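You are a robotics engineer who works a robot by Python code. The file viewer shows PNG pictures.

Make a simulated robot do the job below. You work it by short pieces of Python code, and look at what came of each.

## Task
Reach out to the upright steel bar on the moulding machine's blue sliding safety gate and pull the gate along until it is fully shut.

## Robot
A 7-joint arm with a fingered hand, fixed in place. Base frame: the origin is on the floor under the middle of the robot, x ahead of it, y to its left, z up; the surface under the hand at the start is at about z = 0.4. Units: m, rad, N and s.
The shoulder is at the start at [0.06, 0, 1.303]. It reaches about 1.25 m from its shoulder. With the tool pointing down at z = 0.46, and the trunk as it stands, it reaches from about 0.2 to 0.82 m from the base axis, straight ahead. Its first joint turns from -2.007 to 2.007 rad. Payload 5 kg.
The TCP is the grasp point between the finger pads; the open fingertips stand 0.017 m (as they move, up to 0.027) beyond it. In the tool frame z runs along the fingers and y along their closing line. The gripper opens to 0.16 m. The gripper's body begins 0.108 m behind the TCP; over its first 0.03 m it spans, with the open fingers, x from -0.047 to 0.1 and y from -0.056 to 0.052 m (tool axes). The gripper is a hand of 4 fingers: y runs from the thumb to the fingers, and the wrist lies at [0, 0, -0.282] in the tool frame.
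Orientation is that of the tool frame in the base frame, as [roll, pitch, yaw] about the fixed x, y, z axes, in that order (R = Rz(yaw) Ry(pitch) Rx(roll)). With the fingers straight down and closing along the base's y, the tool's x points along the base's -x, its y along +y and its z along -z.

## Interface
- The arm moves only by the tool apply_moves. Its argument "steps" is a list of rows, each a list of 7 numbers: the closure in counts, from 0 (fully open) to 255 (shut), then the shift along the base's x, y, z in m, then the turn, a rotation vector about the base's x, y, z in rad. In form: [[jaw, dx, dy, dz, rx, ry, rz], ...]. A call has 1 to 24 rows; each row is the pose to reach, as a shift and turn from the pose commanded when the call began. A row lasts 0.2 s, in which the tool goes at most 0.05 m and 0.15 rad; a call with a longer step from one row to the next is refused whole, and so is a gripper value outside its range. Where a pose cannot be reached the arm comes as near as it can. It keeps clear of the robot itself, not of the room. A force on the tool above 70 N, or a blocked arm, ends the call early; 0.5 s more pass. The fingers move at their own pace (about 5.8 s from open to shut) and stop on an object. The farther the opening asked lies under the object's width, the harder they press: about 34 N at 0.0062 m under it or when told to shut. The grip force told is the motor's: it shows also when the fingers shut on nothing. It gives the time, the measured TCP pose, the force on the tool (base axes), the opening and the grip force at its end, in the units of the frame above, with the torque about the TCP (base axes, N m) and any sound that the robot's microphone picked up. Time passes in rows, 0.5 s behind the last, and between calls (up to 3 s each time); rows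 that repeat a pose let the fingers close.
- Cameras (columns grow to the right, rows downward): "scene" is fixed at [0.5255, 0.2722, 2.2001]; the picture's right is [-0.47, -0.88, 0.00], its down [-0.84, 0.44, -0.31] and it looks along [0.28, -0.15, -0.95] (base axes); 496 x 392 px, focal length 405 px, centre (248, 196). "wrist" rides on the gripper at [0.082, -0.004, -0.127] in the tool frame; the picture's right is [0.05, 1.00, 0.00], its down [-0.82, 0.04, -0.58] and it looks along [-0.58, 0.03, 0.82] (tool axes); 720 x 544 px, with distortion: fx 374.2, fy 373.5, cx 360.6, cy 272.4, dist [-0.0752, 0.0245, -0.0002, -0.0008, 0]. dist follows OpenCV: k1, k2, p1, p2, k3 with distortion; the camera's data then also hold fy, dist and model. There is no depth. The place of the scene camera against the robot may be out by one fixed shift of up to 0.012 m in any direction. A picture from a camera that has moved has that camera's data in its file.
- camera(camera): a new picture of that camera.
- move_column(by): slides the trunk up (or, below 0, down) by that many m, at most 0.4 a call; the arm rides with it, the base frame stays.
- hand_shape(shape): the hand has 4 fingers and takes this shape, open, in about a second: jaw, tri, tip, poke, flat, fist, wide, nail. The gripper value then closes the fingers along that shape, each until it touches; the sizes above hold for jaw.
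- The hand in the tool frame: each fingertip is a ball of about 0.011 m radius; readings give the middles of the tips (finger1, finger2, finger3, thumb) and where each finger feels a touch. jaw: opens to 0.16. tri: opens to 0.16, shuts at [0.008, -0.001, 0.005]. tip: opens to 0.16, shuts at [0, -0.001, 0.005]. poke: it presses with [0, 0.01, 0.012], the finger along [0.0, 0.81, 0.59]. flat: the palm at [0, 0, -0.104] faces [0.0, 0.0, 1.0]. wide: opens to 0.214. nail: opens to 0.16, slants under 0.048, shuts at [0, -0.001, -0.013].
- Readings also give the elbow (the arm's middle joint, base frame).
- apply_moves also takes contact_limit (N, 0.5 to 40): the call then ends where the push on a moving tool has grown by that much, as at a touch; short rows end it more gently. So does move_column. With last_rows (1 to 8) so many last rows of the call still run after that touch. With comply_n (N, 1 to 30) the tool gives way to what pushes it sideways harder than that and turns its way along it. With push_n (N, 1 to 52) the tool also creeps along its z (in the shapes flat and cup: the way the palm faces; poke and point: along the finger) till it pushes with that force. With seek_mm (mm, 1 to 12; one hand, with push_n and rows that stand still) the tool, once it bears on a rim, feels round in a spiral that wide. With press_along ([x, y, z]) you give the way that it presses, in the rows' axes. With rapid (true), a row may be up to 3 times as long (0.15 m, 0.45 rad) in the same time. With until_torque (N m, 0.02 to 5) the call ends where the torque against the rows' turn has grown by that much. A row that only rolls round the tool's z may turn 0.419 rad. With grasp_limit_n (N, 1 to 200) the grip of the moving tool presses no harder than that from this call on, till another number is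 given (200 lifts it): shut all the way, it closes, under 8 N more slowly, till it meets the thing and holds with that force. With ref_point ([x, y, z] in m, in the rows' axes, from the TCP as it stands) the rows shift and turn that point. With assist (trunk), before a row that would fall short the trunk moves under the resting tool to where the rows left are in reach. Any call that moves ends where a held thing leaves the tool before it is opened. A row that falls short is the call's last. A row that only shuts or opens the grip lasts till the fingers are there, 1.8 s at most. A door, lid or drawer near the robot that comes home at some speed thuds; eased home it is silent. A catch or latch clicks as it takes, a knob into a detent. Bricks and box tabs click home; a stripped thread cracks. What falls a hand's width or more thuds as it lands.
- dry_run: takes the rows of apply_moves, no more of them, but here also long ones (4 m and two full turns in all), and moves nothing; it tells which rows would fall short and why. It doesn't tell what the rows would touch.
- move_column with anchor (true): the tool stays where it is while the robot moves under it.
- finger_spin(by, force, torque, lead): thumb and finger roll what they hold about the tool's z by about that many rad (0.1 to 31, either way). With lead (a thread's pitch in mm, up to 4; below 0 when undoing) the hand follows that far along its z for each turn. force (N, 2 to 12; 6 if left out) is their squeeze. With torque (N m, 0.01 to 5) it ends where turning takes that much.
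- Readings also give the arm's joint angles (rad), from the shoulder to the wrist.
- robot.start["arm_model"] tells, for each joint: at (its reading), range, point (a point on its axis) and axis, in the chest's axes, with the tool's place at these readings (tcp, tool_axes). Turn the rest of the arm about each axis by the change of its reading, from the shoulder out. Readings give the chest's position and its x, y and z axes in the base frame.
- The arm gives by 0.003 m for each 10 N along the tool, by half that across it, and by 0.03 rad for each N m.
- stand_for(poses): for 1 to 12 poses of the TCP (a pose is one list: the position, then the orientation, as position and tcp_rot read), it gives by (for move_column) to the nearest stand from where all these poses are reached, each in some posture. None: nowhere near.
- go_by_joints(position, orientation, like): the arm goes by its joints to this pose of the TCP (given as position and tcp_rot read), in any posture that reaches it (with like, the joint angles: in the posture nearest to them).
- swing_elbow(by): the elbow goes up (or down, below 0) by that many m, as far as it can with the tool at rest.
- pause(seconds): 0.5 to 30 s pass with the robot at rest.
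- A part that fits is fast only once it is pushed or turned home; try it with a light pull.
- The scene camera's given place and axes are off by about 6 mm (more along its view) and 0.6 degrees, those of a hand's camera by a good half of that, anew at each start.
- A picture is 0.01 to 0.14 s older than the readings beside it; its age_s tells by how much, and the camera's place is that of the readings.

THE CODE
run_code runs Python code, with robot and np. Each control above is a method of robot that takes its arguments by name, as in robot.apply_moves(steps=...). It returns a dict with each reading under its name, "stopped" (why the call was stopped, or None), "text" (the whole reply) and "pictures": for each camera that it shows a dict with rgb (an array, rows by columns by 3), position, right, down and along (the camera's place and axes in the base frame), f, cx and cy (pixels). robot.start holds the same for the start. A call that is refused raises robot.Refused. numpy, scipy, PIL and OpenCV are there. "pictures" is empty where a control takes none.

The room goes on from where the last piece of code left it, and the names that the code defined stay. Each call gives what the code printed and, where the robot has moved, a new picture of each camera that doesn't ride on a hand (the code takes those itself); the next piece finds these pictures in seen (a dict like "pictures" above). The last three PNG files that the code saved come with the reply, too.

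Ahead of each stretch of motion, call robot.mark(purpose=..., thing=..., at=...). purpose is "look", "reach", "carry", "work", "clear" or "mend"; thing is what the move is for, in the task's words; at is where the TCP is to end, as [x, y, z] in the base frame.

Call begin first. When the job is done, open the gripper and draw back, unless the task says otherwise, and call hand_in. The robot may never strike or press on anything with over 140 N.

Request:
begin()

```text
The code runs in /workdir/runs/start0.
t: 0.0
position: [0.3789, 0.4877, 1.1333]
tcp_rot: [-3.141, 0.001, 3.141]
contact_force: [0.8, 0.3, -0.1]
moment: [0.04, 0.01, 0.02]
finger_gap: 0.16
grip_force: 0.1
shape: jaw
fingertips: [[0.0291, 0.0892, 0.0067], [0.0002, 0.0904, 0.0062], [-0.0296, 0.0899, 0.0074], [0.0003, -0.0921, 0.004]]
joint angles: [-0.84, 0.443, 0.185, 1.995, -0.12, 0.712, -0.473]
elbow: [0.2216, 0.1958, 1.7347]
trunk travel left (down, up): [-0.658, 0.332]
chest position: [-0.0001, 0.0004, 1.3027]
chest axes: [[1.0, -0.0004, 0.0], [0.0004, 1.0, -0.0003], [0.0, 0.0003, 1.0]]
at 0 s; pictures: scene
```

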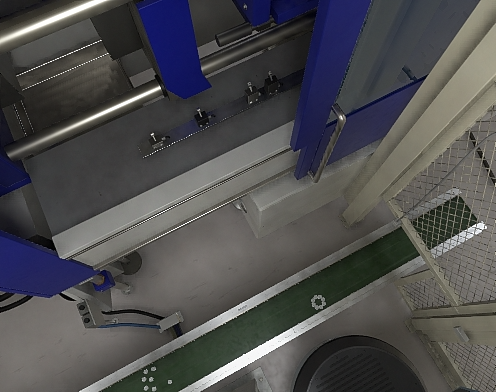

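```python
import cv2
from PIL import Image
print({k:v for k,v in robot.start.items() if k not in('pictures',)})
s=robot.start['pictures']['scene']
print({k:v for k,v in s.items() if k!='rgb'})
Image.fromarray(s['rgb']).resize((1488,1176),Image.LANCZOS).save('s0.png')
w=robot.camera(camera='wrist')
w0=w['pictures']['wrist']
print({k:v for k,v in w0.items() if k!='rgb'})
Image.fromarray(w0['rgb']).save('w0.png')
```

```text
{'stopped': None, 'text': 't: 0.0\nposition: [0.3789, 0.4877, 1.1333]\ntcp_rot: [-3.141, 0.001, 3.141]\ncontact_force: [0.8, 0.3, -0.1]\nmoment: [0.04, 0.01, 0.02]\nfinger_gap: 0.16\ngrip_force: 0.1\nshape: jaw\nfingertips: [[0.0291, 0.0892, 0.0067], [0.0002, 0.0904, 0.0062], [-0.0296, 0.0899, 0.0074], [0.0003, -0.0921, 0.004]]\njoint angles: [-0.84, 0.443, 0.185, 1.995, -0.12, 0.712, -0.473]\nelbow: [0.2216, 0.1958, 1.7347]\ntrunk travel left (down, up): [-0.658, 0.332]\nchest position: [-0.0001, 0.0004, 1.3027]\nchest axes: [[1.0, -0.0004, 0.0], [0.0004, 1.0, -0.0003], [0.0, 0.0003, 1.0]]', 't': 0.0, 'position': [0.3789, 0.4877, 1.1333], 'tcp_rot': [-3.141, 0.001, 3.141], 'contact_force': [0.8, 0.3, -0.1], 'moment': [0.04, 0.01, 0.02], 'finger_gap': 0.16, 'grip_force': 0.1, 'shape': 'jaw', 'fingertips': [[0.0291, 0.0892, 0.0067], [0.0002, 0.0904, 0.0062], [-0.0296, 0.0899, 0.0074], [0.0003, -0.0921, 0.004]], 'joint angles': [-0.84, 0.443, 0.185, 1.995, -0.12, 0.712, -0.473], 'elbow': [0.2216, 0.1958, 1.7347], 'trunk travel left (down, up)': [-0.658, 0.332], 'chest position': [-0.0001, 0.0004, 1.3027], 'chest axes': [[1.0, -0.0004, 0.0], [0.0004, 1.0, -0.0003], [0.0, 0.0003, 1.0]], 'arm_model': {'at': [-0.83985, 0.44366, 0.18448, 1.99526, -0.1206, 0.71279, -0.47229], 'range': [[-1.95477, 1.95477], [-0.31416, 2.70526], [-2.56563, 2.56563], [0.03491, 2.56563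], [-2.86234, 2.86234], [-2.00713, 2.00713], [-3.00197, 3.00197]], 'point': [[0.0599, -0.0003, -0.0999], [0.0599, -0.0003, 0.0001], [0.1029, 0.0475, 0.1354], [0.2227, 0.1929, 0.4328], [0.286, 0.3053, 0.3493], [0.3793, 0.4879, 0.1123], [0.3793, 0.4879, 0.0423]], 'axis': [[0.0, 0.0003, -1.0], [-0.7445, 0.6676, 0.0001], [0.2865, 0.3194, 0.9033], [-0.8425, 0.5329, 0.0788], [0.2977, 0.5825, -0.7563], [-0.8904, 0.4552, 0.0001], [0.0, 0.0003, -1.0]], 'slides': [False, False, False, False, False, False, False], 'tcp': [0.3793, 0.4879, -0.1694], 'tool_axes': [[-1.0, 0.0004, 0.0], [0.0004, 1.0, 0.0003], [0.0, 0.0003, -1.0]]}}
{'position': array([0.5255, 0.2722, 2.2001]), 'right': array([-0.4667, -0.8844,  0.    ]), 'down': array([-0.8396,  0.443 , -0.3144]), 'along': array([ 0.2781, -0.1467, -0.9493]), 'f': 404.6, 'cx': 248.0, 'cy': 196.0, 'age_s': 0.117}
{'position': array([0.2986, 0.4841, 1.2604]), 'right': array([-4.970e-02,  9.988e-01,  6.000e-04]), 'down': array([0.8158, 0.0403, 0.577 ]), 'along': array([ 0.5763,  0.0292, -0.8167]), 'f': 374.2, 'cx': 360.6, 'cy': 272.4, 'fy': 373.5, 'dist': array([-0.0752,  0.0245, -0.0002, -0.0008,  0.    ]), 'model': 'radial', 'age_s': 0.123}
at 0 s; pictures: s0.png, w0.png
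```

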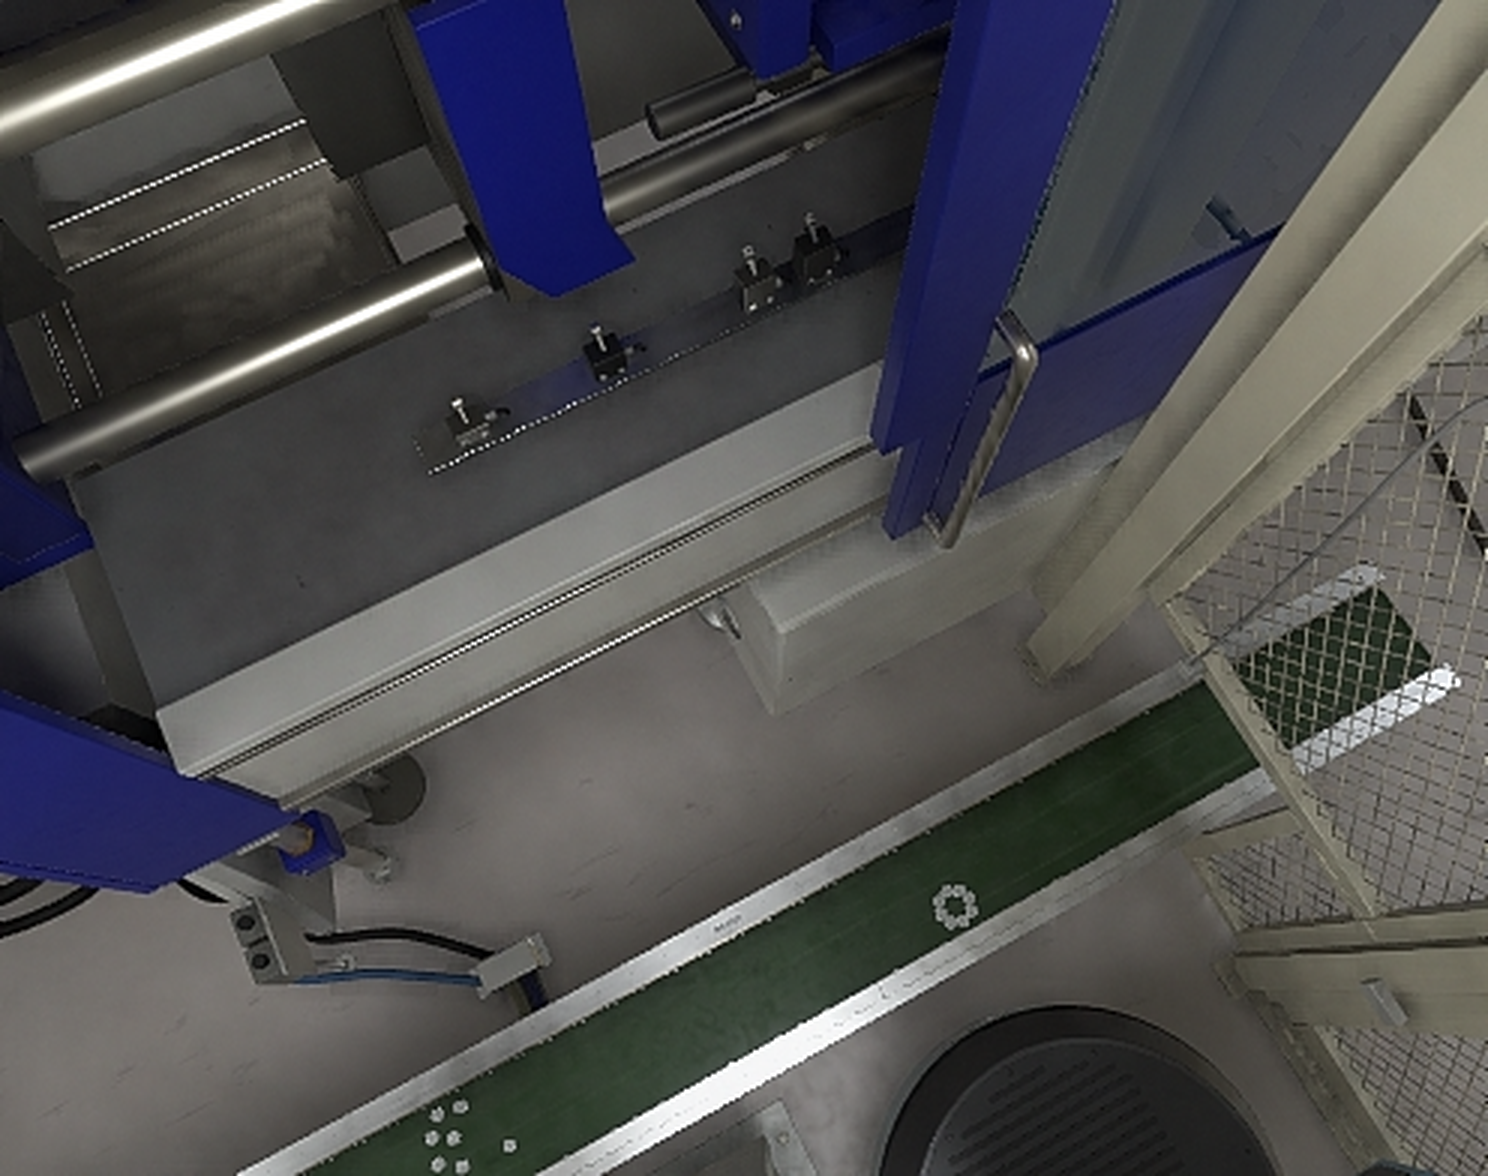

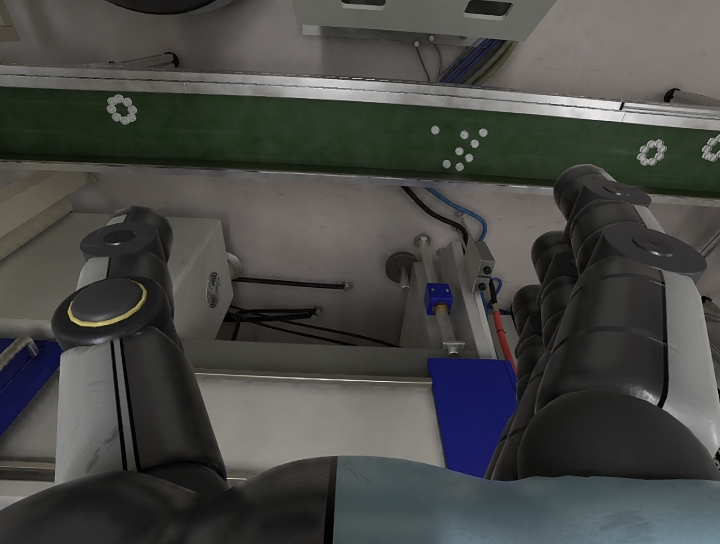

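```python
def ray(c,u,v):
    if 'dist' in c:
        K=np.array([[c['f'],0,c['cx']],[0,c['fy'],c['cy']],[0,0,1]])
        x,y=cv2.undistortPoints(np.array([[[u,v]]],float),K,np.array(c['dist']))[0,0]
    else: x,y=(u-c['cx'])/c['f'],(v-c['cy'])/c['f']
    d=c['along']+x*c['right']+y*c['down']
    return np.array(c['position']),d/np.linalg.norm(d)
def tri(*rs):
    A=np.zeros((3,3));b=np.zeros(3)
    for o,d in rs:
        M=np.eye(3)-np.outer(d,d);A+=M;b+=M@o
    p=np.linalg.solve(A,b)
    return p,[float(np.linalg.norm(np.cross(p-o,d))) for o,d in rs]
def proj(c,p):
    d=np.array(p)-c['position'];q=np.array([d@c['right'],d@c['down'],d@c['along']])
    if 'dist' in c:
        K=np.array([[c['f'],0,c['cx']],[0,c['fy'],c['cy']],[0,0,1]])
        return cv2.projectPoints(q[None],np.zeros(3),np.zeros(3),K,np.array(c['dist']))[0][0,0]
    return np.array([c['cx']+c['f']*q[0]/q[2],c['cy']+c['f']*q[1]/q[2]])
def hit(r,ax,val):
    o,d=r;return o+d*(val-o[ax])/d[ax]
def crop(c,x0,y0,x1,y1,k,name,g=1.0):
    im=(255*(c['rgb'][y0:y1,x0:x1]/255.)**g).astype(np.uint8)
    Image.fromarray(im).resize(((x1-x0)*k,(y1-y0)*k),Image.BICUBIC).save(name)
crop(s,270,85,380,195,10,'a.png',0.7)
crop(w0,0,310,110,420,10,'b.png',0.7)
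crop(s,0,210,150,340,8,'c.png',0.7)
```

```text
at 0 s; pictures: a.png, b.png, c.png
```

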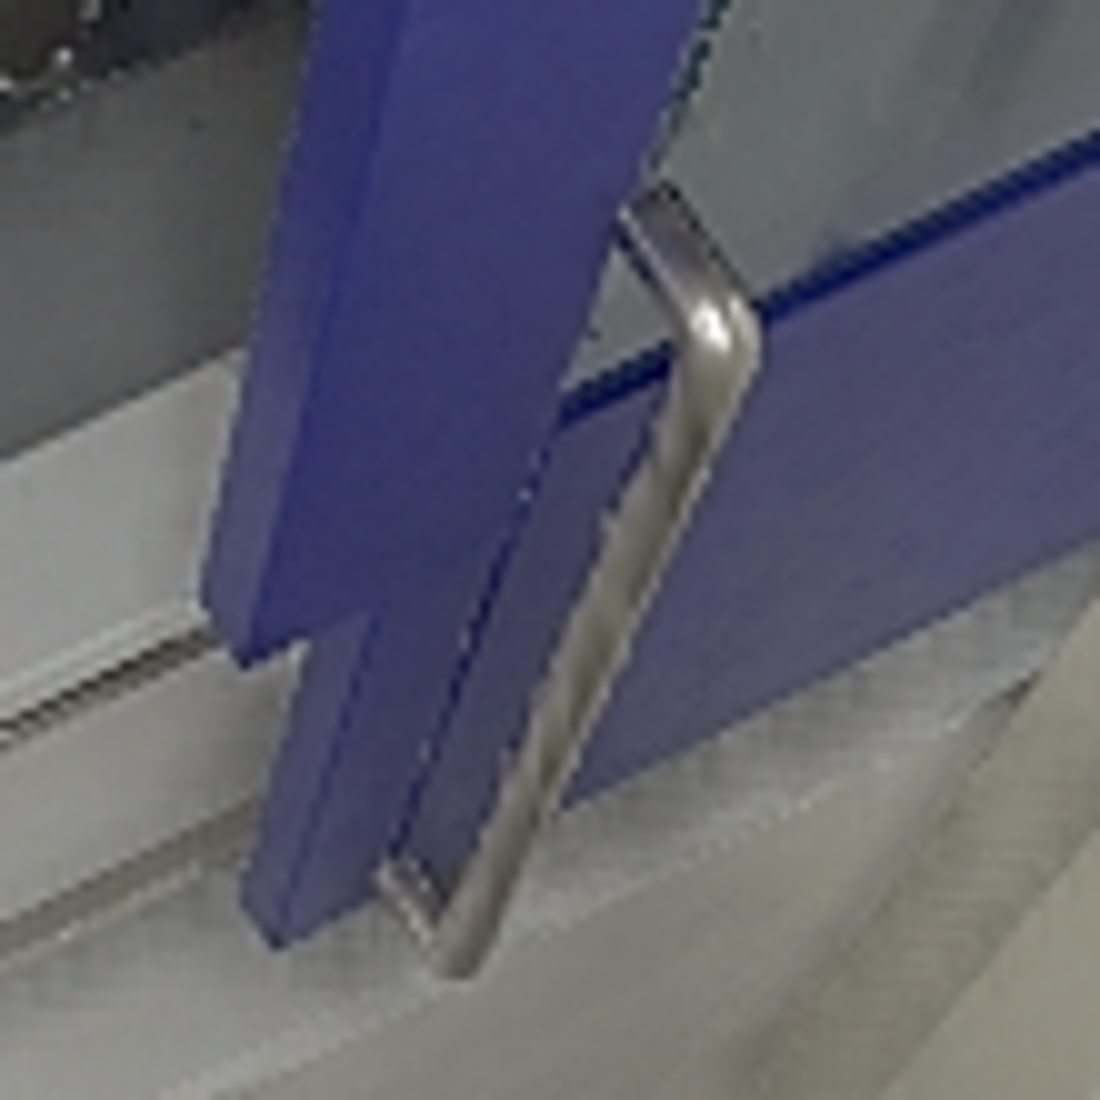

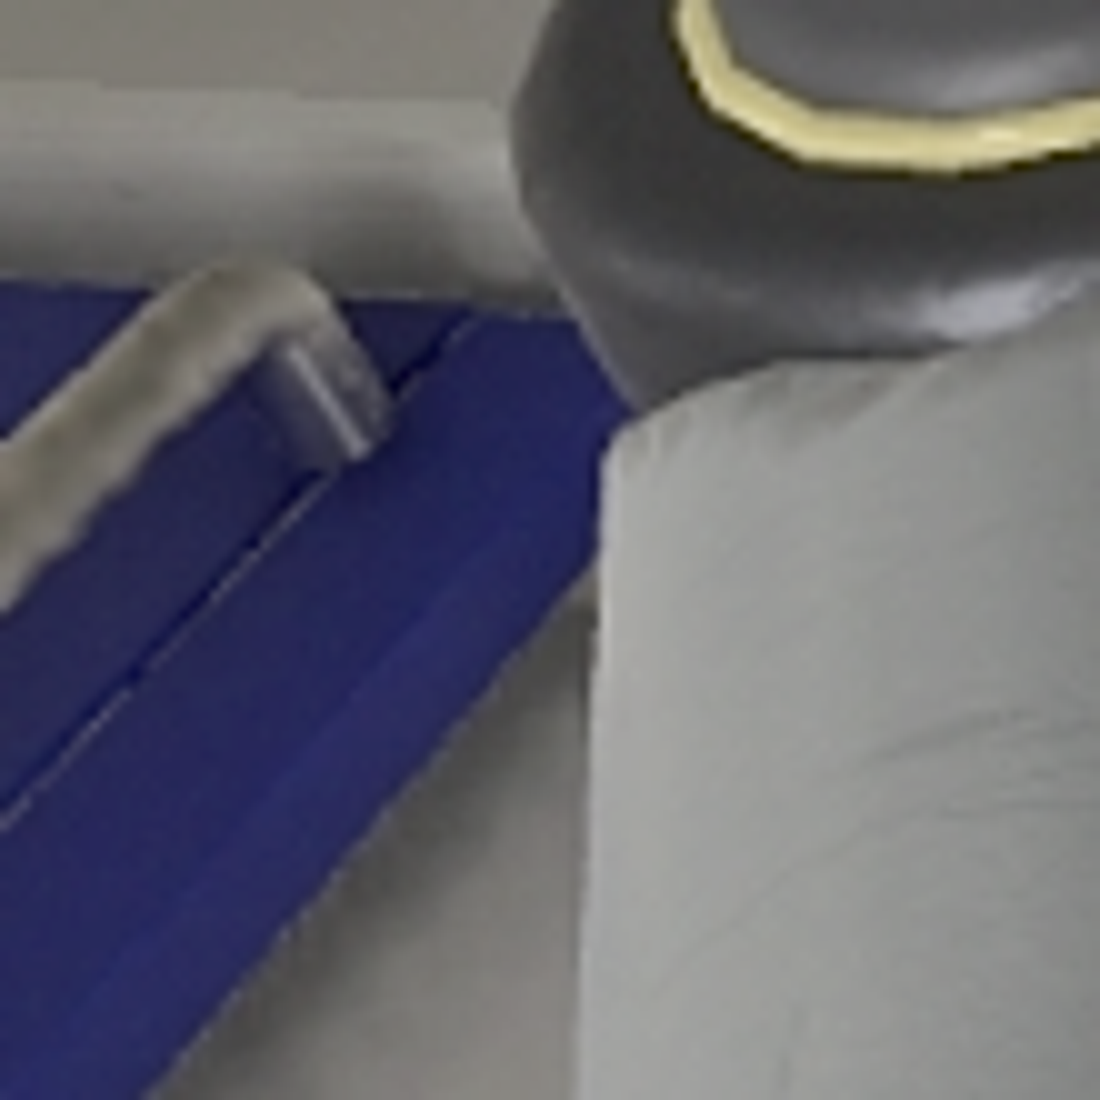

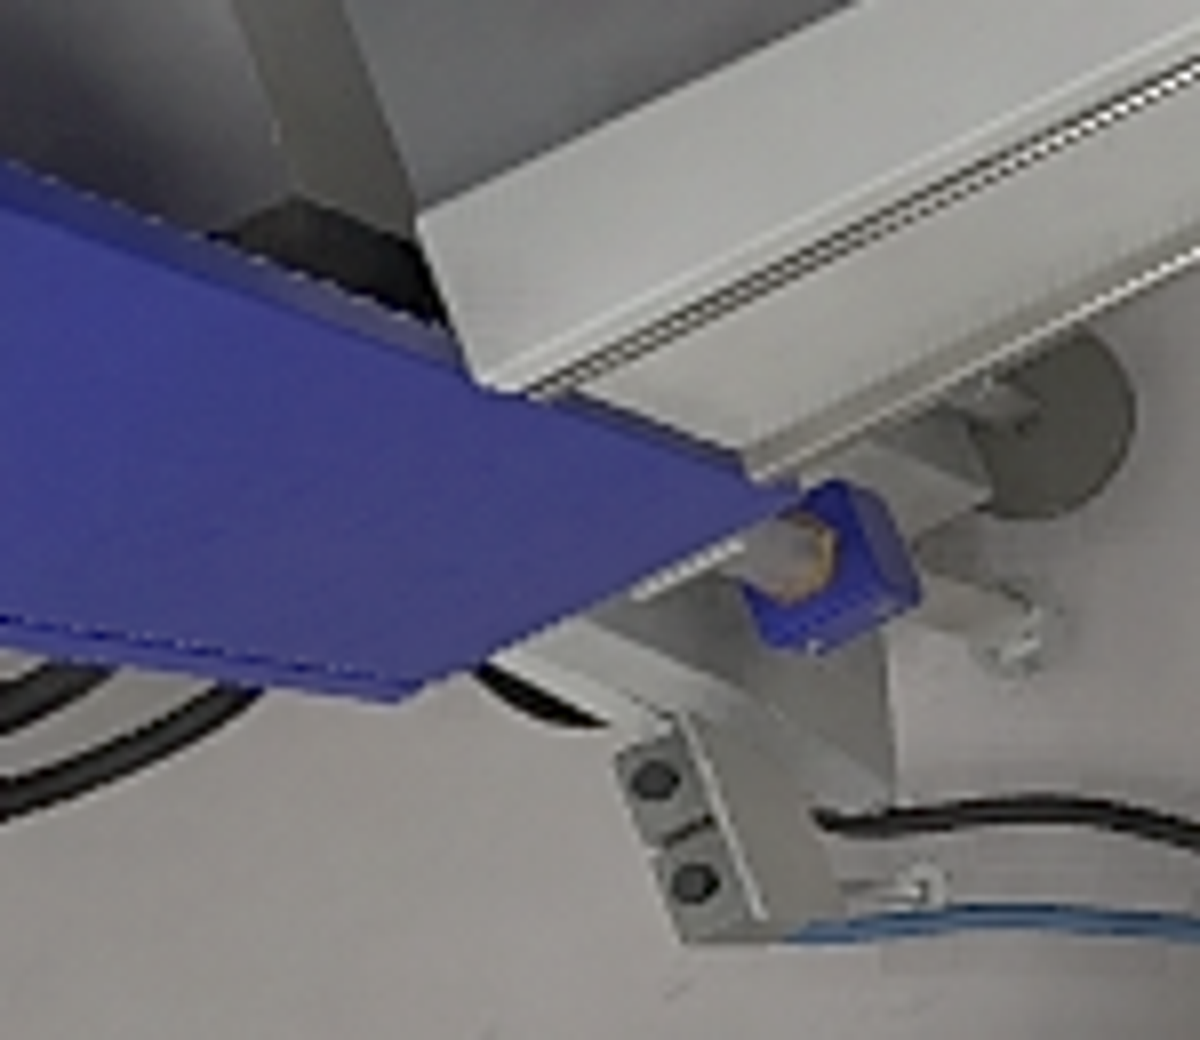

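```python
np.set_printoptions(precision=4,suppress=True)
bb,e=tri(ray(s,315.5,179.5),ray(w0,25.5,340));print('bar bottom',bb,e)
bf,e=tri(ray(s,309.3,171.5),ray(w0,33.5,353.5));print('bar foot',bf,e)
print('top',hit(ray(s,341.5,117.5),1,bb[1]),hit(ray(s,341.5,117.5),0,bb[0]))
pc,e=tri(ray(s,99.5,271),ray(w0,428,358));print('panel corner',pc,e)
print('ring',tri(ray(s,318,302),ray(w0,122,109)))
print('btn',tri(ray(s,81.5,307),ray(w0,483,286)),tri(ray(s,86.5,320),ray(w0,487,270)))
print('foot',tri(ray(s,128,262),ray(w0,401,267)))
print('box corner',tri(ray(s,260,210),ray(w0,221,219)))
# rail
for u,v in[(95,269),(200,215.5),(240,195)]: print(hit(ray(s,u,v),2,0.72))
for u,v in[(68,258.5),(290,148)]: print(hit(ray(s,u,v),2,0.9))
for u,v in[(297.5,179.5),(379,139),(294.3,151.3),(310,85),(329,0)]: print('gate',hit(ray(s,u,v),0,bf[0]))
# posts
for u,v in[(348,224),(342,215),(408,322),(397,283),(345,190)]: print('floor',hit(ray(s,u,v),2,0))
crop(s,320,0,496,392,4,'a.png',0.8)
crop(w0,0,0,720,544,2,'b.png',0.7)
```

```text
bar bottom [ 0.9024 -0.2221  0.7083] [0.004643446288454711, 0.004643446288454523]
bar foot [ 0.9405 -0.217   0.7135] [0.003217679766343968, 0.0032176797663441494]
top [ 0.9023 -0.2221  1.1953] [ 0.9024 -0.2222  1.1951]
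panel corner [0.9791 0.6779 0.6442] [0.004072373132549748, 0.004072373132549844]
ring (array([ 0.4897, -0.0496,  0.3785]), [0.004724807293027454, 0.004724807293027481])
btn (array([0.9431, 0.8706, 0.3918]), [0.006649970310986183, 0.006649970310986245]) (array([0.8813, 0.867 , 0.3983]), [0.0051984776604779535, 0.0051984776604778364])
foot (array([1.1326, 0.684 , 0.0287]), [0.003999793225266921, 0.003999793225266888])
box corner (array([ 1.1487, -0.1453, -0.3436]), [5.827646871061762e-05, 5.827646871068e-05])
[0.9714 0.666  0.72  ]
[0.9752 0.2409 0.72  ]
[0.9771 0.0689 0.72  ]
[0.9894 0.6829 0.9   ]
[ 0.9949 -0.1427  0.9   ]
gate [ 0.9405 -0.1716  0.6776]
gate [ 0.9405 -0.5661  0.6689]
gate [ 0.9405 -0.1158  1.0046]
gate [ 0.9405 -0.1113  1.3804]
gate [ 0.9405 -0.1056  1.6409]
floor [ 0.7626 -0.486   0.    ]
floor [ 0.8227 -0.484   0.    ]
floor [ 0.1727 -0.4809  0.    ]
floor [ 0.3647 -0.5437  0.    ]
floor [ 0.9416 -0.5786  0.    ]
at 0 s; pictures: a.png, b.png
```

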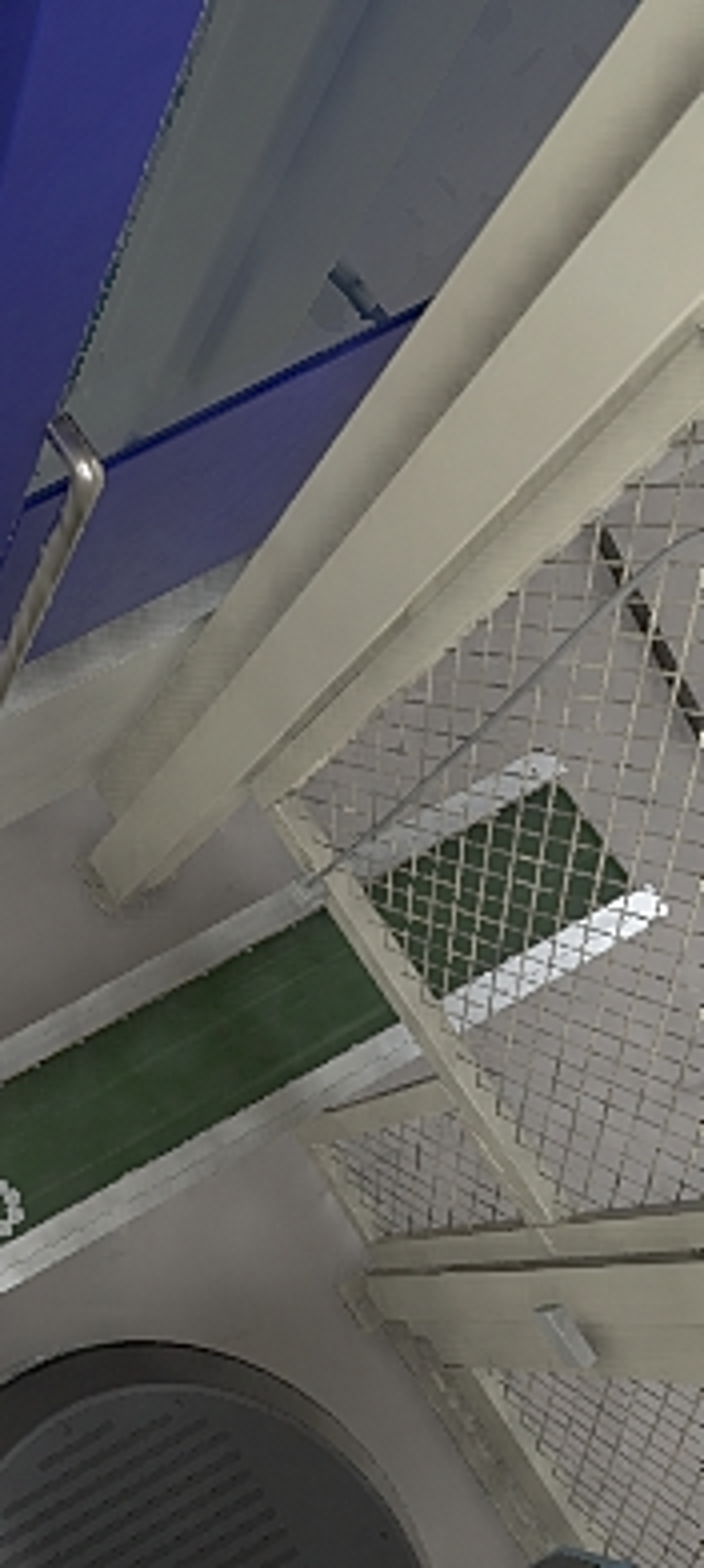

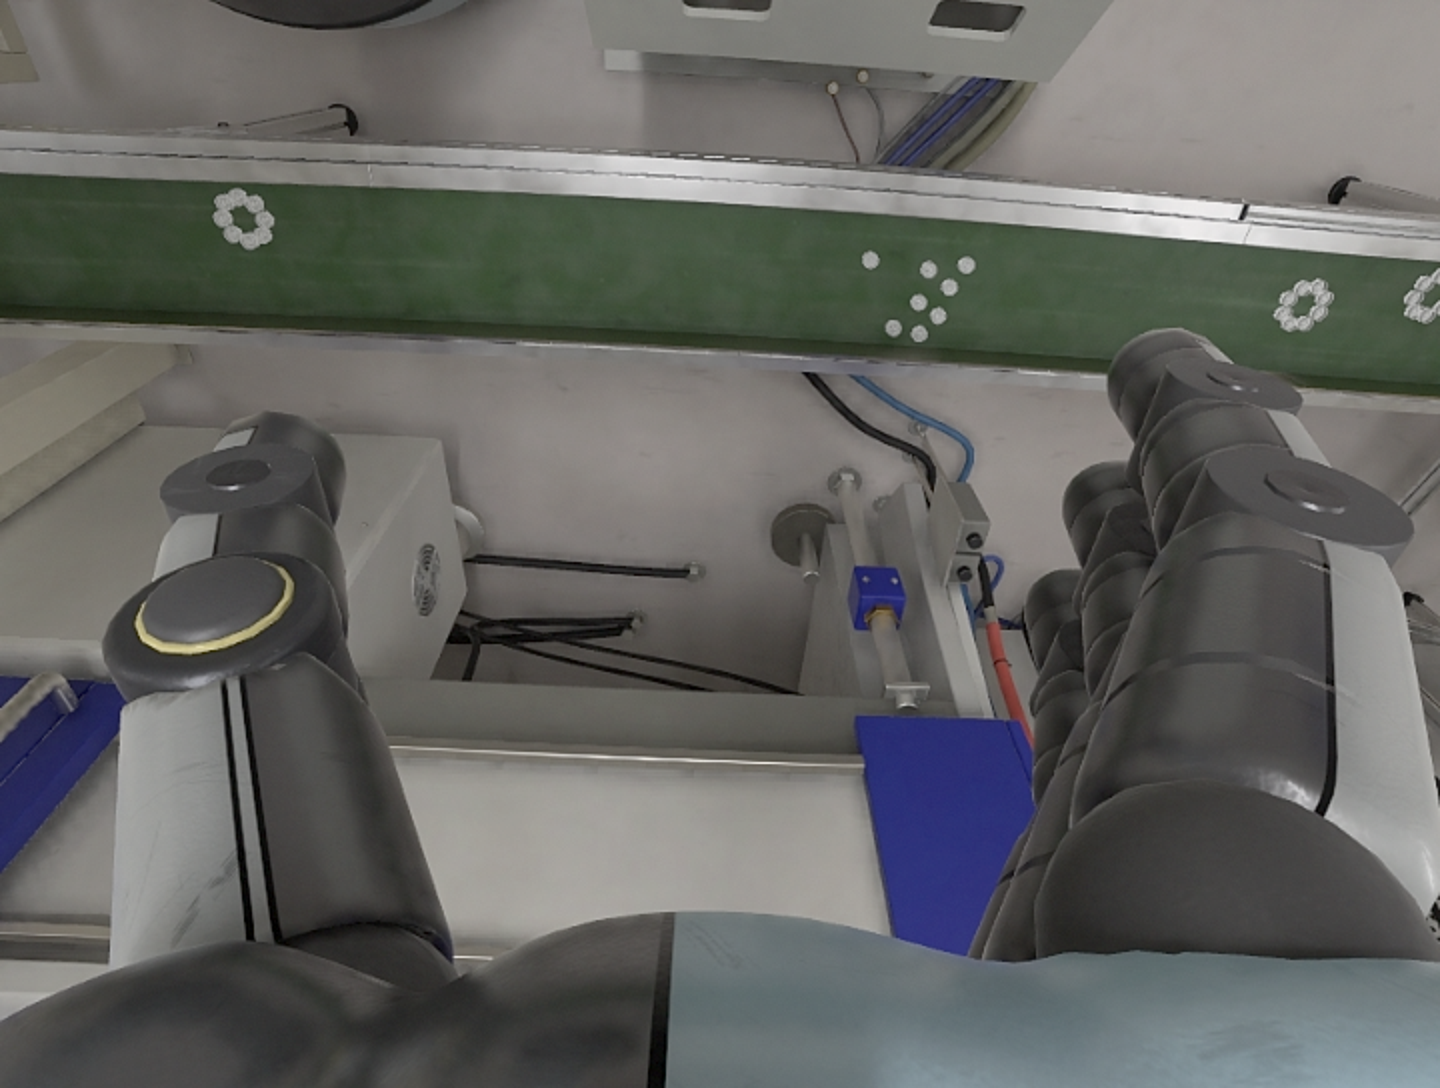

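```python
from scipy.spatial.transform import Rotation as Ro
p0=np.array(robot.start['position']);R0=Ro.from_euler('xyz',robot.start['tcp_rot'])
Rg=Ro.from_matrix(np.array([[0,0,-1],[0,1,0],[1,0,0]]).T)
rv=(Rg*R0.inv()).as_rotvec();print(rv)
pre=np.array([0.79,-0.222,1.04])
# bezier path
P=[p0,np.array([0.62,0.33,1.11]),np.array([0.66,-0.20,1.04]),pre]
tt=np.linspace(0,1,400)[:,None]
B=(1-tt)**3*P[0]+3*(1-tt)**2*tt*P[1]+3*(1-tt)*tt**2*P[2]+tt**3*P[3]
L=np.r_[0,np.cumsum(np.linalg.norm(np.diff(B,axis=0),axis=1))];print(L[-1])
v=np.minimum(np.minimum(np.arange(1,25),np.arange(24,0,-1))/4.5,1);f=np.cumsum(v)/v.sum()
rows=[]
for k,a in enumerate(f):
    p=np.array([np.interp(a*L[-1],L,B[:,i]) for i in range(3)])
    rows.append([round(120*(k+1)/24),*(p-p0),*(rv*a)])
rows=np.array(rows);print(np.linalg.norm(np.diff(rows[:,1:4],axis=0),axis=1).max())
print(robot.dry_run(steps=rows.tolist()))
r2=rows[3::4].tolist()+[[120,*(np.array([0.905,y,1.04])-p0),*rv] for y in(-0.222,0,0.2,0.4,0.55,0.62,0.68)]
print(robot.dry_run(steps=r2))
```

```text
[-0.     -1.5698  0.0009]
0.8431505116329946
0.04124105019423153
{'stopped': None, 'text': 'would fall short: row 14, 15 (row 14: joint 4 at its end (1 is at the shoulder); short by 0.02 m and 0.035 rad; another posture of the arm reaches the last pose; with assist the robot looks for a place from which the rows are in reach)\nfingertips at the last pose, as now bent (base frame): [[0.797, -0.131, 1.01], [0.797, -0.131, 1.04], [0.797, -0.131, 1.07], [0.794, -0.313, 1.04]]', 'would fall short': 'row 14, 15 (row 14: joint 4 at its end (1 is at the shoulder); short by 0.02 m and 0.035 rad; another posture of the arm reaches the last pose; with assist the robot looks for a place from which the rows are in reach)', 'fingertips at the last pose,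 as now bent (base frame)': [[0.797, -0.131, 1.01], [0.797, -0.131, 1.04], [0.797, -0.131, 1.07], [0.794, -0.313, 1.04]], 'pictures': {}}
{'stopped': None, 'text': 'would fall short: row 4 (row 4: joint 4 at its end (1 is at the shoulder); short by 0.092 m and 0.175 rad; another posture of the arm reaches the last pose; with assist the robot looks for a place from which the rows are in reach)\nfingertips at the last pose, as now bent (base frame): [[0.912, 0.771, 1.01], [0.912, 0.771, 1.04], [0.912, 0.771, 1.07], [0.909, 0.589, 1.04]]', 'would fall short': 'row 4 (row 4: joint 4 at its end (1 is at the shoulder); short by 0.092 m and 0.175 rad; another posture of the arm reaches the last pose; with assist the robot looks for a place from which the rows are in reach)', 'fingertips at the last pose, as now bent (base frame)': [[0.912, 0.771, 1.01], [0.912, 0.771, 1.04], [0.912, 0.771, 1.07], [0.909, 0.589, 1.04]], 'pictures': {}}
at 0 s; pictures: scene
```

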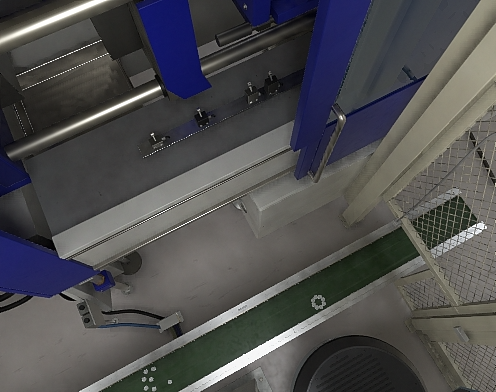

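```python
def bez(P,n=24,ramp=4.5):
    tt=np.linspace(0,1,400)[:,None]
    B=(1-tt)**3*P[0]+3*(1-tt)**2*tt*P[1]+3*(1-tt)*tt**2*P[2]+tt**3*P[3]
    L=np.r_[0,np.cumsum(np.linalg.norm(np.diff(B,axis=0),axis=1))]
    v=np.minimum(np.minimum(np.arange(1,n+1),np.arange(n,0,-1))/ramp,1);f=np.cumsum(v)/v.sum()
    return np.array([[np.interp(a*L[-1],L,B[:,i]) for i in range(3)] for a in f]),f
pre=np.array([0.80,-0.222,1.03])
pts,f=bez([p0,np.array([0.72,0.36,1.08]),np.array([0.69,-0.17,1.03]),pre])
rows=np.array([[round(120*(k+1)/24),*(p-p0),*(rv*a)] for k,(p,a) in enumerate(zip(pts,f))])
for p,a in zip(pts,f):
    wv=p+(Ro.from_rotvec(rv*a)*R0).apply([0,0,-0.282]);print(p,wv,round(np.linalg.norm(wv-[0.06,0,1.303]),3))
print(np.linalg.norm(np.diff(rows[:,1:4],axis=0),axis=1).max())
print(robot.dry_run(steps=rows.tolist())['text'])
r2=rows[1::2].tolist()+[[120,*(np.array([0.905,y,1.03])-p0),*rv] for y in(-0.222,-0.1,0,0.1,0.2,0.3,0.4,0.55,0.62,0.68)]
print(robot.dry_run(steps=r2)['text'])
```

```text
[0.3876 0.4843 1.1319] [0.3825 0.4845 1.4139] 0.592
[0.4046 0.477  1.1292] [0.3899 0.4772 1.4108] 0.59
[0.4295 0.4644 1.125 ] [0.4004 0.4646 1.4055] 0.585
[0.4611 0.4449 1.1193] [0.413  0.4451 1.3971] 0.576
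[0.4942 0.4195 1.1128] [0.4249 0.4196 1.3861] 0.562
[0.5245 0.3907 1.1063] [0.4344 0.3908 1.3736] 0.546
[0.5519 0.3591 1.1   ] [0.4415 0.3593 1.3595] 0.527
[0.5765 0.3253 1.0938] [0.4466 0.3255 1.3441] 0.507
[0.5985 0.2897 1.0878] [0.4497 0.2899 1.3274] 0.486
[0.6181 0.2527 1.0819] [0.4514 0.2529 1.3094] 0.466
[0.6357 0.2147 1.0763] [0.452  0.2148 1.2903] 0.447
[0.6514 0.1758 1.0709] [0.4519 0.176  1.2702] 0.431
[0.6656 0.1364 1.0657] [0.4514 0.1365 1.2491] 0.418
[0.6786 0.0964 1.0607] [0.451  0.0965 1.2271] 0.41
[0.6906 0.0562 1.0559] [0.4509 0.0563 1.2044] 0.407
[0.7019 0.0157 1.0513] [0.4515 0.0158 1.1809] 0.41
[ 0.7128 -0.0249  1.0469] [ 0.4532 -0.0248  1.1569] 0.42
[ 0.7238 -0.0655  1.0427] [ 0.4565 -0.0655  1.1325] 0.437
[ 0.7354 -0.106   1.0388] [ 0.462  -0.1059  1.1078] 0.459
[ 0.7487 -0.146   1.0352] [ 0.4708 -0.1459  1.083 ] 0.488
[ 0.7635 -0.1803  1.0324] [ 0.483  -0.1803  1.0612] 0.52
[ 0.7786 -0.2041  1.0307] [ 0.4969 -0.2041  1.0452] 0.547
[ 0.792  -0.2172  1.0301] [ 0.51   -0.2172  1.0349] 0.567
[ 0.8   -0.222  1.03 ] [ 0.518 -0.222  1.03 ] 0.578
0.0422807447992629
every row is in reach
fingertips at the last pose, as now bent (base frame): [[0.807, -0.131, 1.0], [0.807, -0.131, 1.03], [0.807, -0.131, 1.06], [0.804, -0.313, 1.03]]
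every row is in reach
fingertips at the last pose, as now bent (base frame): [[0.912, 0.771, 1.0], [0.912, 0.771, 1.03], [0.912, 0.771, 1.06], [0.909, 0.589, 1.03]]
at 0 s; pictures: scene
```

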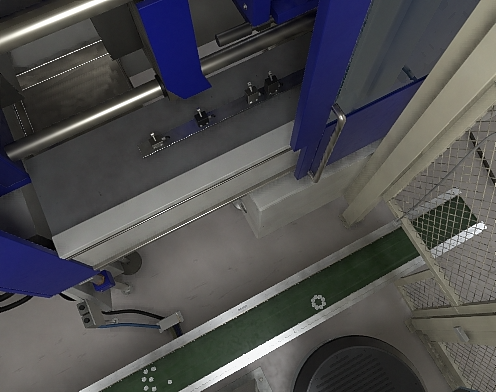

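```python
robot.mark(purpose='reach',thing='upright steel bar on the safety gate',at=[0.905,-0.222,1.03])
r=robot.apply_moves(steps=rows.tolist());print(r['text'])
w1=robot.camera(camera='wrist')['pictures']['wrist']
crop(w1,0,0,720,544,2,'w1.png',0.8)
print({k:v for k,v in w1.items() if k!='rgb'})
for z in(1.0,1.03,1.1,1.195):print(proj(w1,[0.9024,-0.222,z]))
```

```text
t: 5.5
position: [0.801, -0.2196, 1.0312]
tcp_rot: [-1.734, 1.566, -1.735]
contact_force: [0.3, 0.9, 0.3]
moment: [0.01, -0.04, -0.03]
finger_gap: 0.0763
grip_force: 0.1
shape: jaw
fingertips: [[0.0288, 0.0491, 0.0054], [0.0002, 0.049, 0.0057], [-0.0297, 0.0494, 0.0055], [0.0004, -0.0497, 0.0044]]
joint angles: [-0.421, 1.573, -0.958, 2.04, 0.239, -1.686, -0.546]
elbow: [0.53, 0.172, 1.2789]
joints allow a turn about the tool's z of: [5.76, -0.873]
trunk travel left (down, up): [-0.658, 0.332]
chest position: [0.0003, -0.0008, 1.3039]
chest axes: [[1.0, 0.0, -0.0001], [0.0, 1.0, 0.0001], [0.0001, -0.0001, 1.0]]
{'position': array([ 0.6731, -0.2231,  0.9488]), 'right': array([ 0.0016,  0.9983, -0.0579]), 'down': array([-0.577 ,  0.0482,  0.8153]), 'along': array([0.8167, 0.032 , 0.5762]), 'f': 374.2, 'cx': 360.6, 'cy': 272.4, 'fy': 373.5, 'dist': array([-0.0752,  0.0245, -0.0002, -0.0008,  0.    ]), 'model': 'radial', 'age_s': 0.091}
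[357.9913 118.3626]
[355.4321 167.6101]
[350.6605 260.1792]
[346.0953 349.8337]
at 6 s; pictures: scene, w1.png
```

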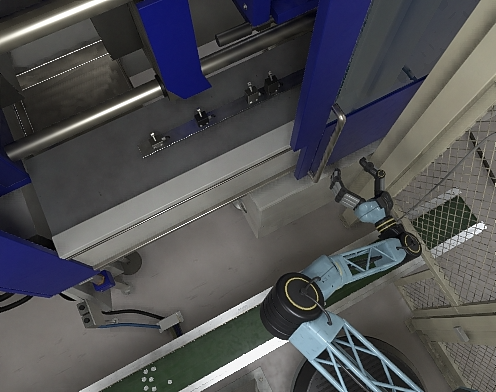

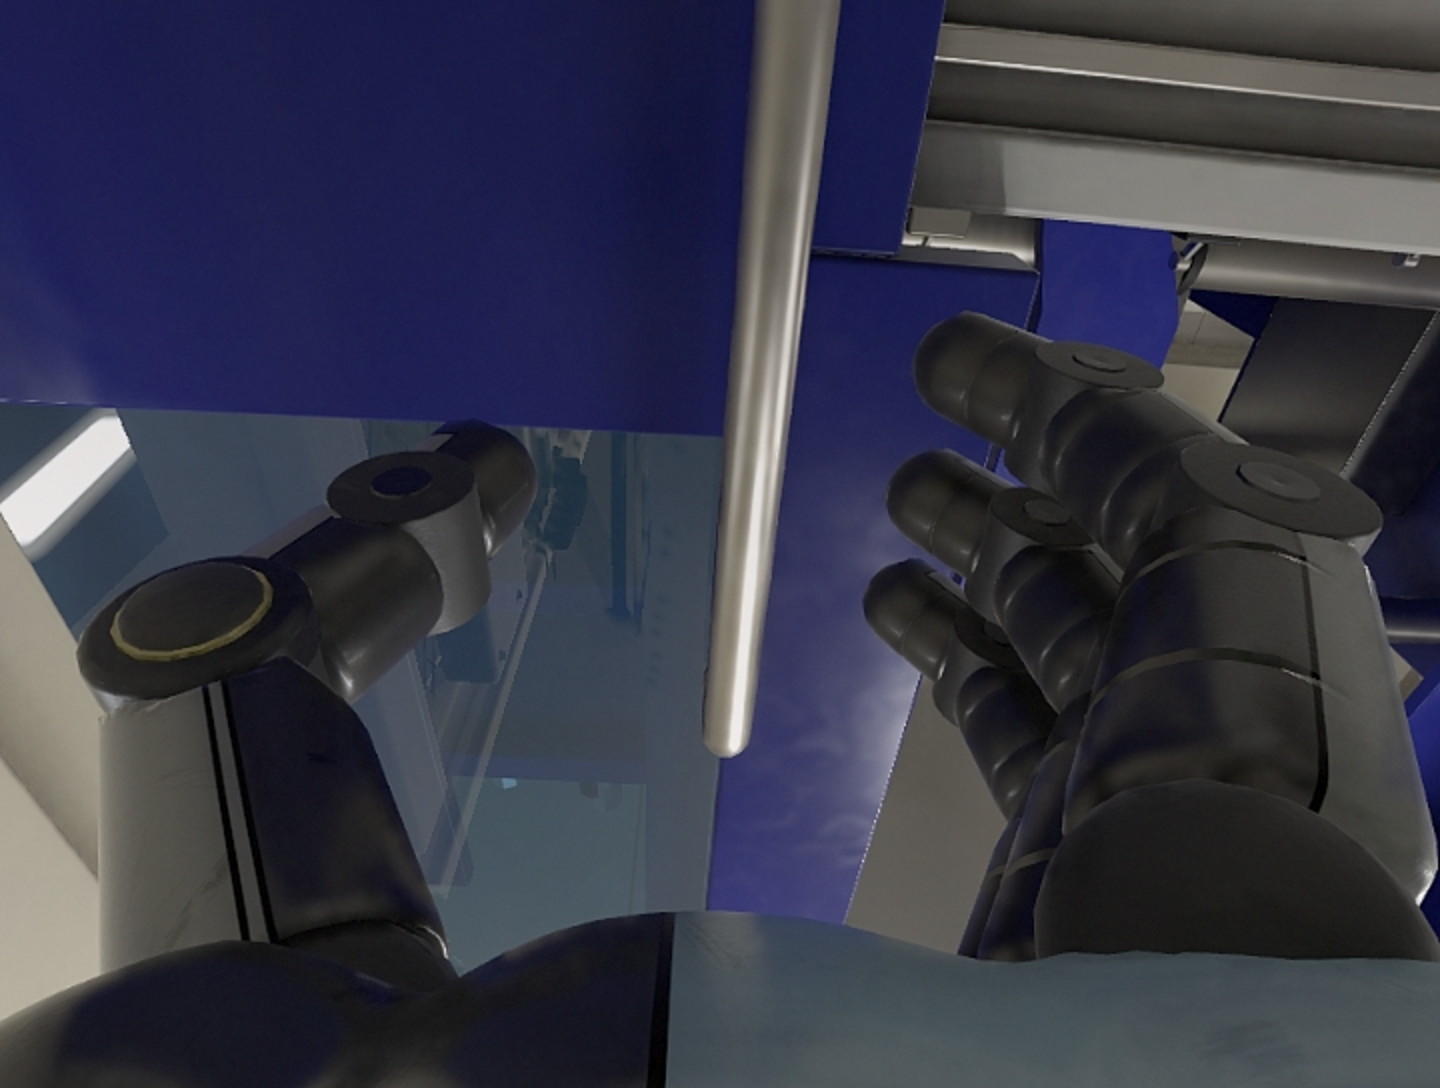

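```python
from scipy.optimize import least_squares
top,e=tri(ray(s,341.2,117.5),ray(w1,363,367));print('top',top,e)
for v,a,b in[(2,756,840),(240,738,810),(440,723,787),(720,705,751)]:
    A=hit(ray(w1,a/2-.25,v/2),0,0.89);Bq=hit(ray(w1,b/2-.25,v/2),0,0.89);print((A+Bq)/2,Bq[1]-A[1])
for y in(-0.204,):
    print('w0 bar',hit(ray(w0,25,339.5),1,y),hit(ray(w0,0,361.5),1,y),'foot',hit(ray(w0,33,353),1,y))
    print('s bar',hit(ray(s,315,179),1,y),hit(ray(s,341,117.5),1,y),'foot',hit(ray(s,309,171),1,y),hit(ray(s,333.5,104),1,y))
print('lip corner',tri(ray(s,294,151),ray(w1,519,136)))
print('lip/frame corner',tri(ray(s,306.7,145),ray(w1,448,129)))
s1=seen['scene']
Rn=Ro.from_euler('xyz',r['tcp_rot'])
im=cv2.resize(s1['rgb'][90:260,280:430],None,fx=8,fy=8,interpolation=cv2.INTER_CUBIC)
for t in r['fingertips']:
    q=proj(s1,np.array(r['position'])+Rn.apply(t));cv2.circle(im,(int((q[0]+.5-280)*8),int((q[1]+.5-90)*8)),5,(255,0,0),-1)
    print(proj(w1,np.array(r['position'])+Rn.apply(t))*2)
Image.fromarray(im).save('a.png')
# rail direction in w1
for u,v in[(938,58),(1438,107)]:print(hit(ray(w1,u/2,v/2),0,0.98))
for u,v in[(0,402),(720,436)]:print(hit(ray(w1,u/2,v/2),0,0.945))
for u,v in[(392,748),(860,767)]:print(hit(ray(w0,u/2,v/2),2,0.72))
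```

```text
top [ 0.8968 -0.2092  1.2128] [0.003461597916789311, 0.0034615979167892095]
[ 0.89   -0.2055  0.9412] 0.020141741191793766
[ 0.89   -0.2061  0.9971] 0.019999749406514528
[ 0.89   -0.2062  1.0597] 0.020664213403151166
[ 0.89   -0.2066  1.1934] 0.019632716195937955
w0 bar [ 0.8911 -0.204   0.7202] [ 0.8862 -0.204   0.7858] foot [ 0.931  -0.204   0.7221]
s bar [ 0.8861 -0.204   0.7703] [ 0.89   -0.204   1.2298] foot [ 0.9277 -0.204   0.7597] [ 0.9316 -0.204   1.2377]
lip corner (array([ 0.9381, -0.1107,  1.0127]), [0.002163935317957868, 0.002163935317958093])
lip/frame corner (array([ 0.9386, -0.1597,  1.0113]), [0.0003969649178958948, 0.0003969649178960324])
[979.9105 383.5237]
[946.1535 508.3791]
[919.3422 615.7409]
[476.6115 489.4375]
[ 0.98   -0.147   0.9511]
[0.98   0.0425 0.9513]
[ 0.945  -0.5122  1.0863]
[ 0.945  -0.216   1.0868]
[0.9769 0.1494 0.72  ]
[0.9807 0.676  0.72  ]
at 6 s; pictures: a.png
```

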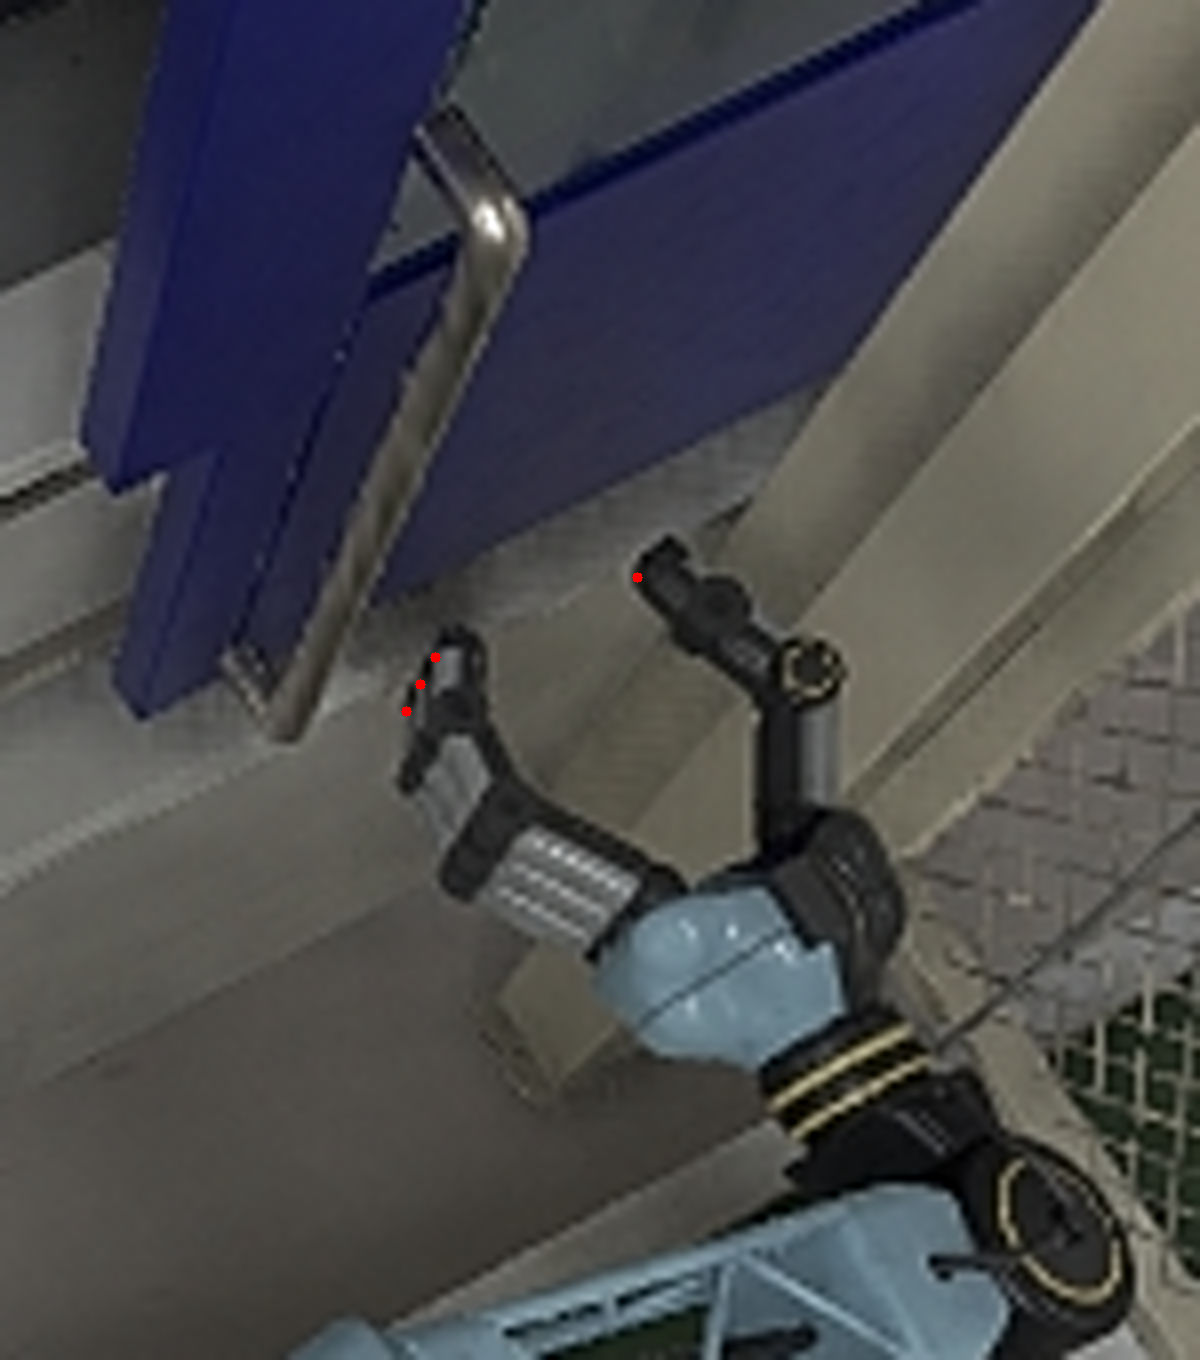

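```python
print(tri(ray(s,341.2-2.5,117.5+1.3),ray(w1,363,367)),tri(ray(s,315-2.5,179+1.3),ray(w0,25,339.5)))
cmd=pre.copy()
g=np.array([0.887,-0.206,1.03]);d=g-cmd
fx=[0.1,0.3,0.55,0.78,0.93,1];fy=[0.2,0.5,0.8,1,1,1]
rows=[[int(120+55*(k+1)/6),d[0]*a,d[1]*b,0,0,0,0] for k,(a,b) in enumerate(zip(fx,fy))]
robot.mark(purpose='reach',thing='upright steel bar on the safety gate',at=g.tolist())
r=robot.apply_moves(steps=rows);print(r['text']);cmd=g.copy()
w2=robot.camera(camera='wrist')['pictures']['wrist']
crop(w2,0,0,720,544,2,'w2.png',0.8)
```

```text
(array([ 0.8968, -0.206 ,  1.2103]), [0.0001799236691125162, 0.00017992366911258738]) (array([ 0.8996, -0.2123,  0.7131]), [0.001071147659989269, 0.0010711476599892704])
t: 7.3
position: [0.8864, -0.2065, 1.0314]
tcp_rot: [-1.756, 1.568, -1.757]
contact_force: [0.1, -0.8, -0.2]
moment: [0.01, 0.02, -0.03]
finger_gap: 0.0523
grip_force: 9.8
shape: jaw
fingertips: [[0.031, 0.0371, 0.0071], [0.0, 0.037, 0.0063], [-0.0297, 0.0366, 0.0073], [0.0006, -0.0379, 0.0042]]
joint angles: [-0.428, 1.564, -0.976, 1.857, 0.23, -1.494, -0.576]
elbow: [0.5277, 0.1746, 1.2864]
joints allow a turn about the tool's z of: [5.76, -1.047]
trunk travel left (down, up): [-0.658, 0.332]
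chest position: [0.0007, -0.0001, 1.3081]
chest axes: [[1.0, 0.0, -0.0001], [0.0, 1.0, 0.0], [0.0001, 0.0, 1.0]]
at 7 s; pictures: scene, w2.png
```

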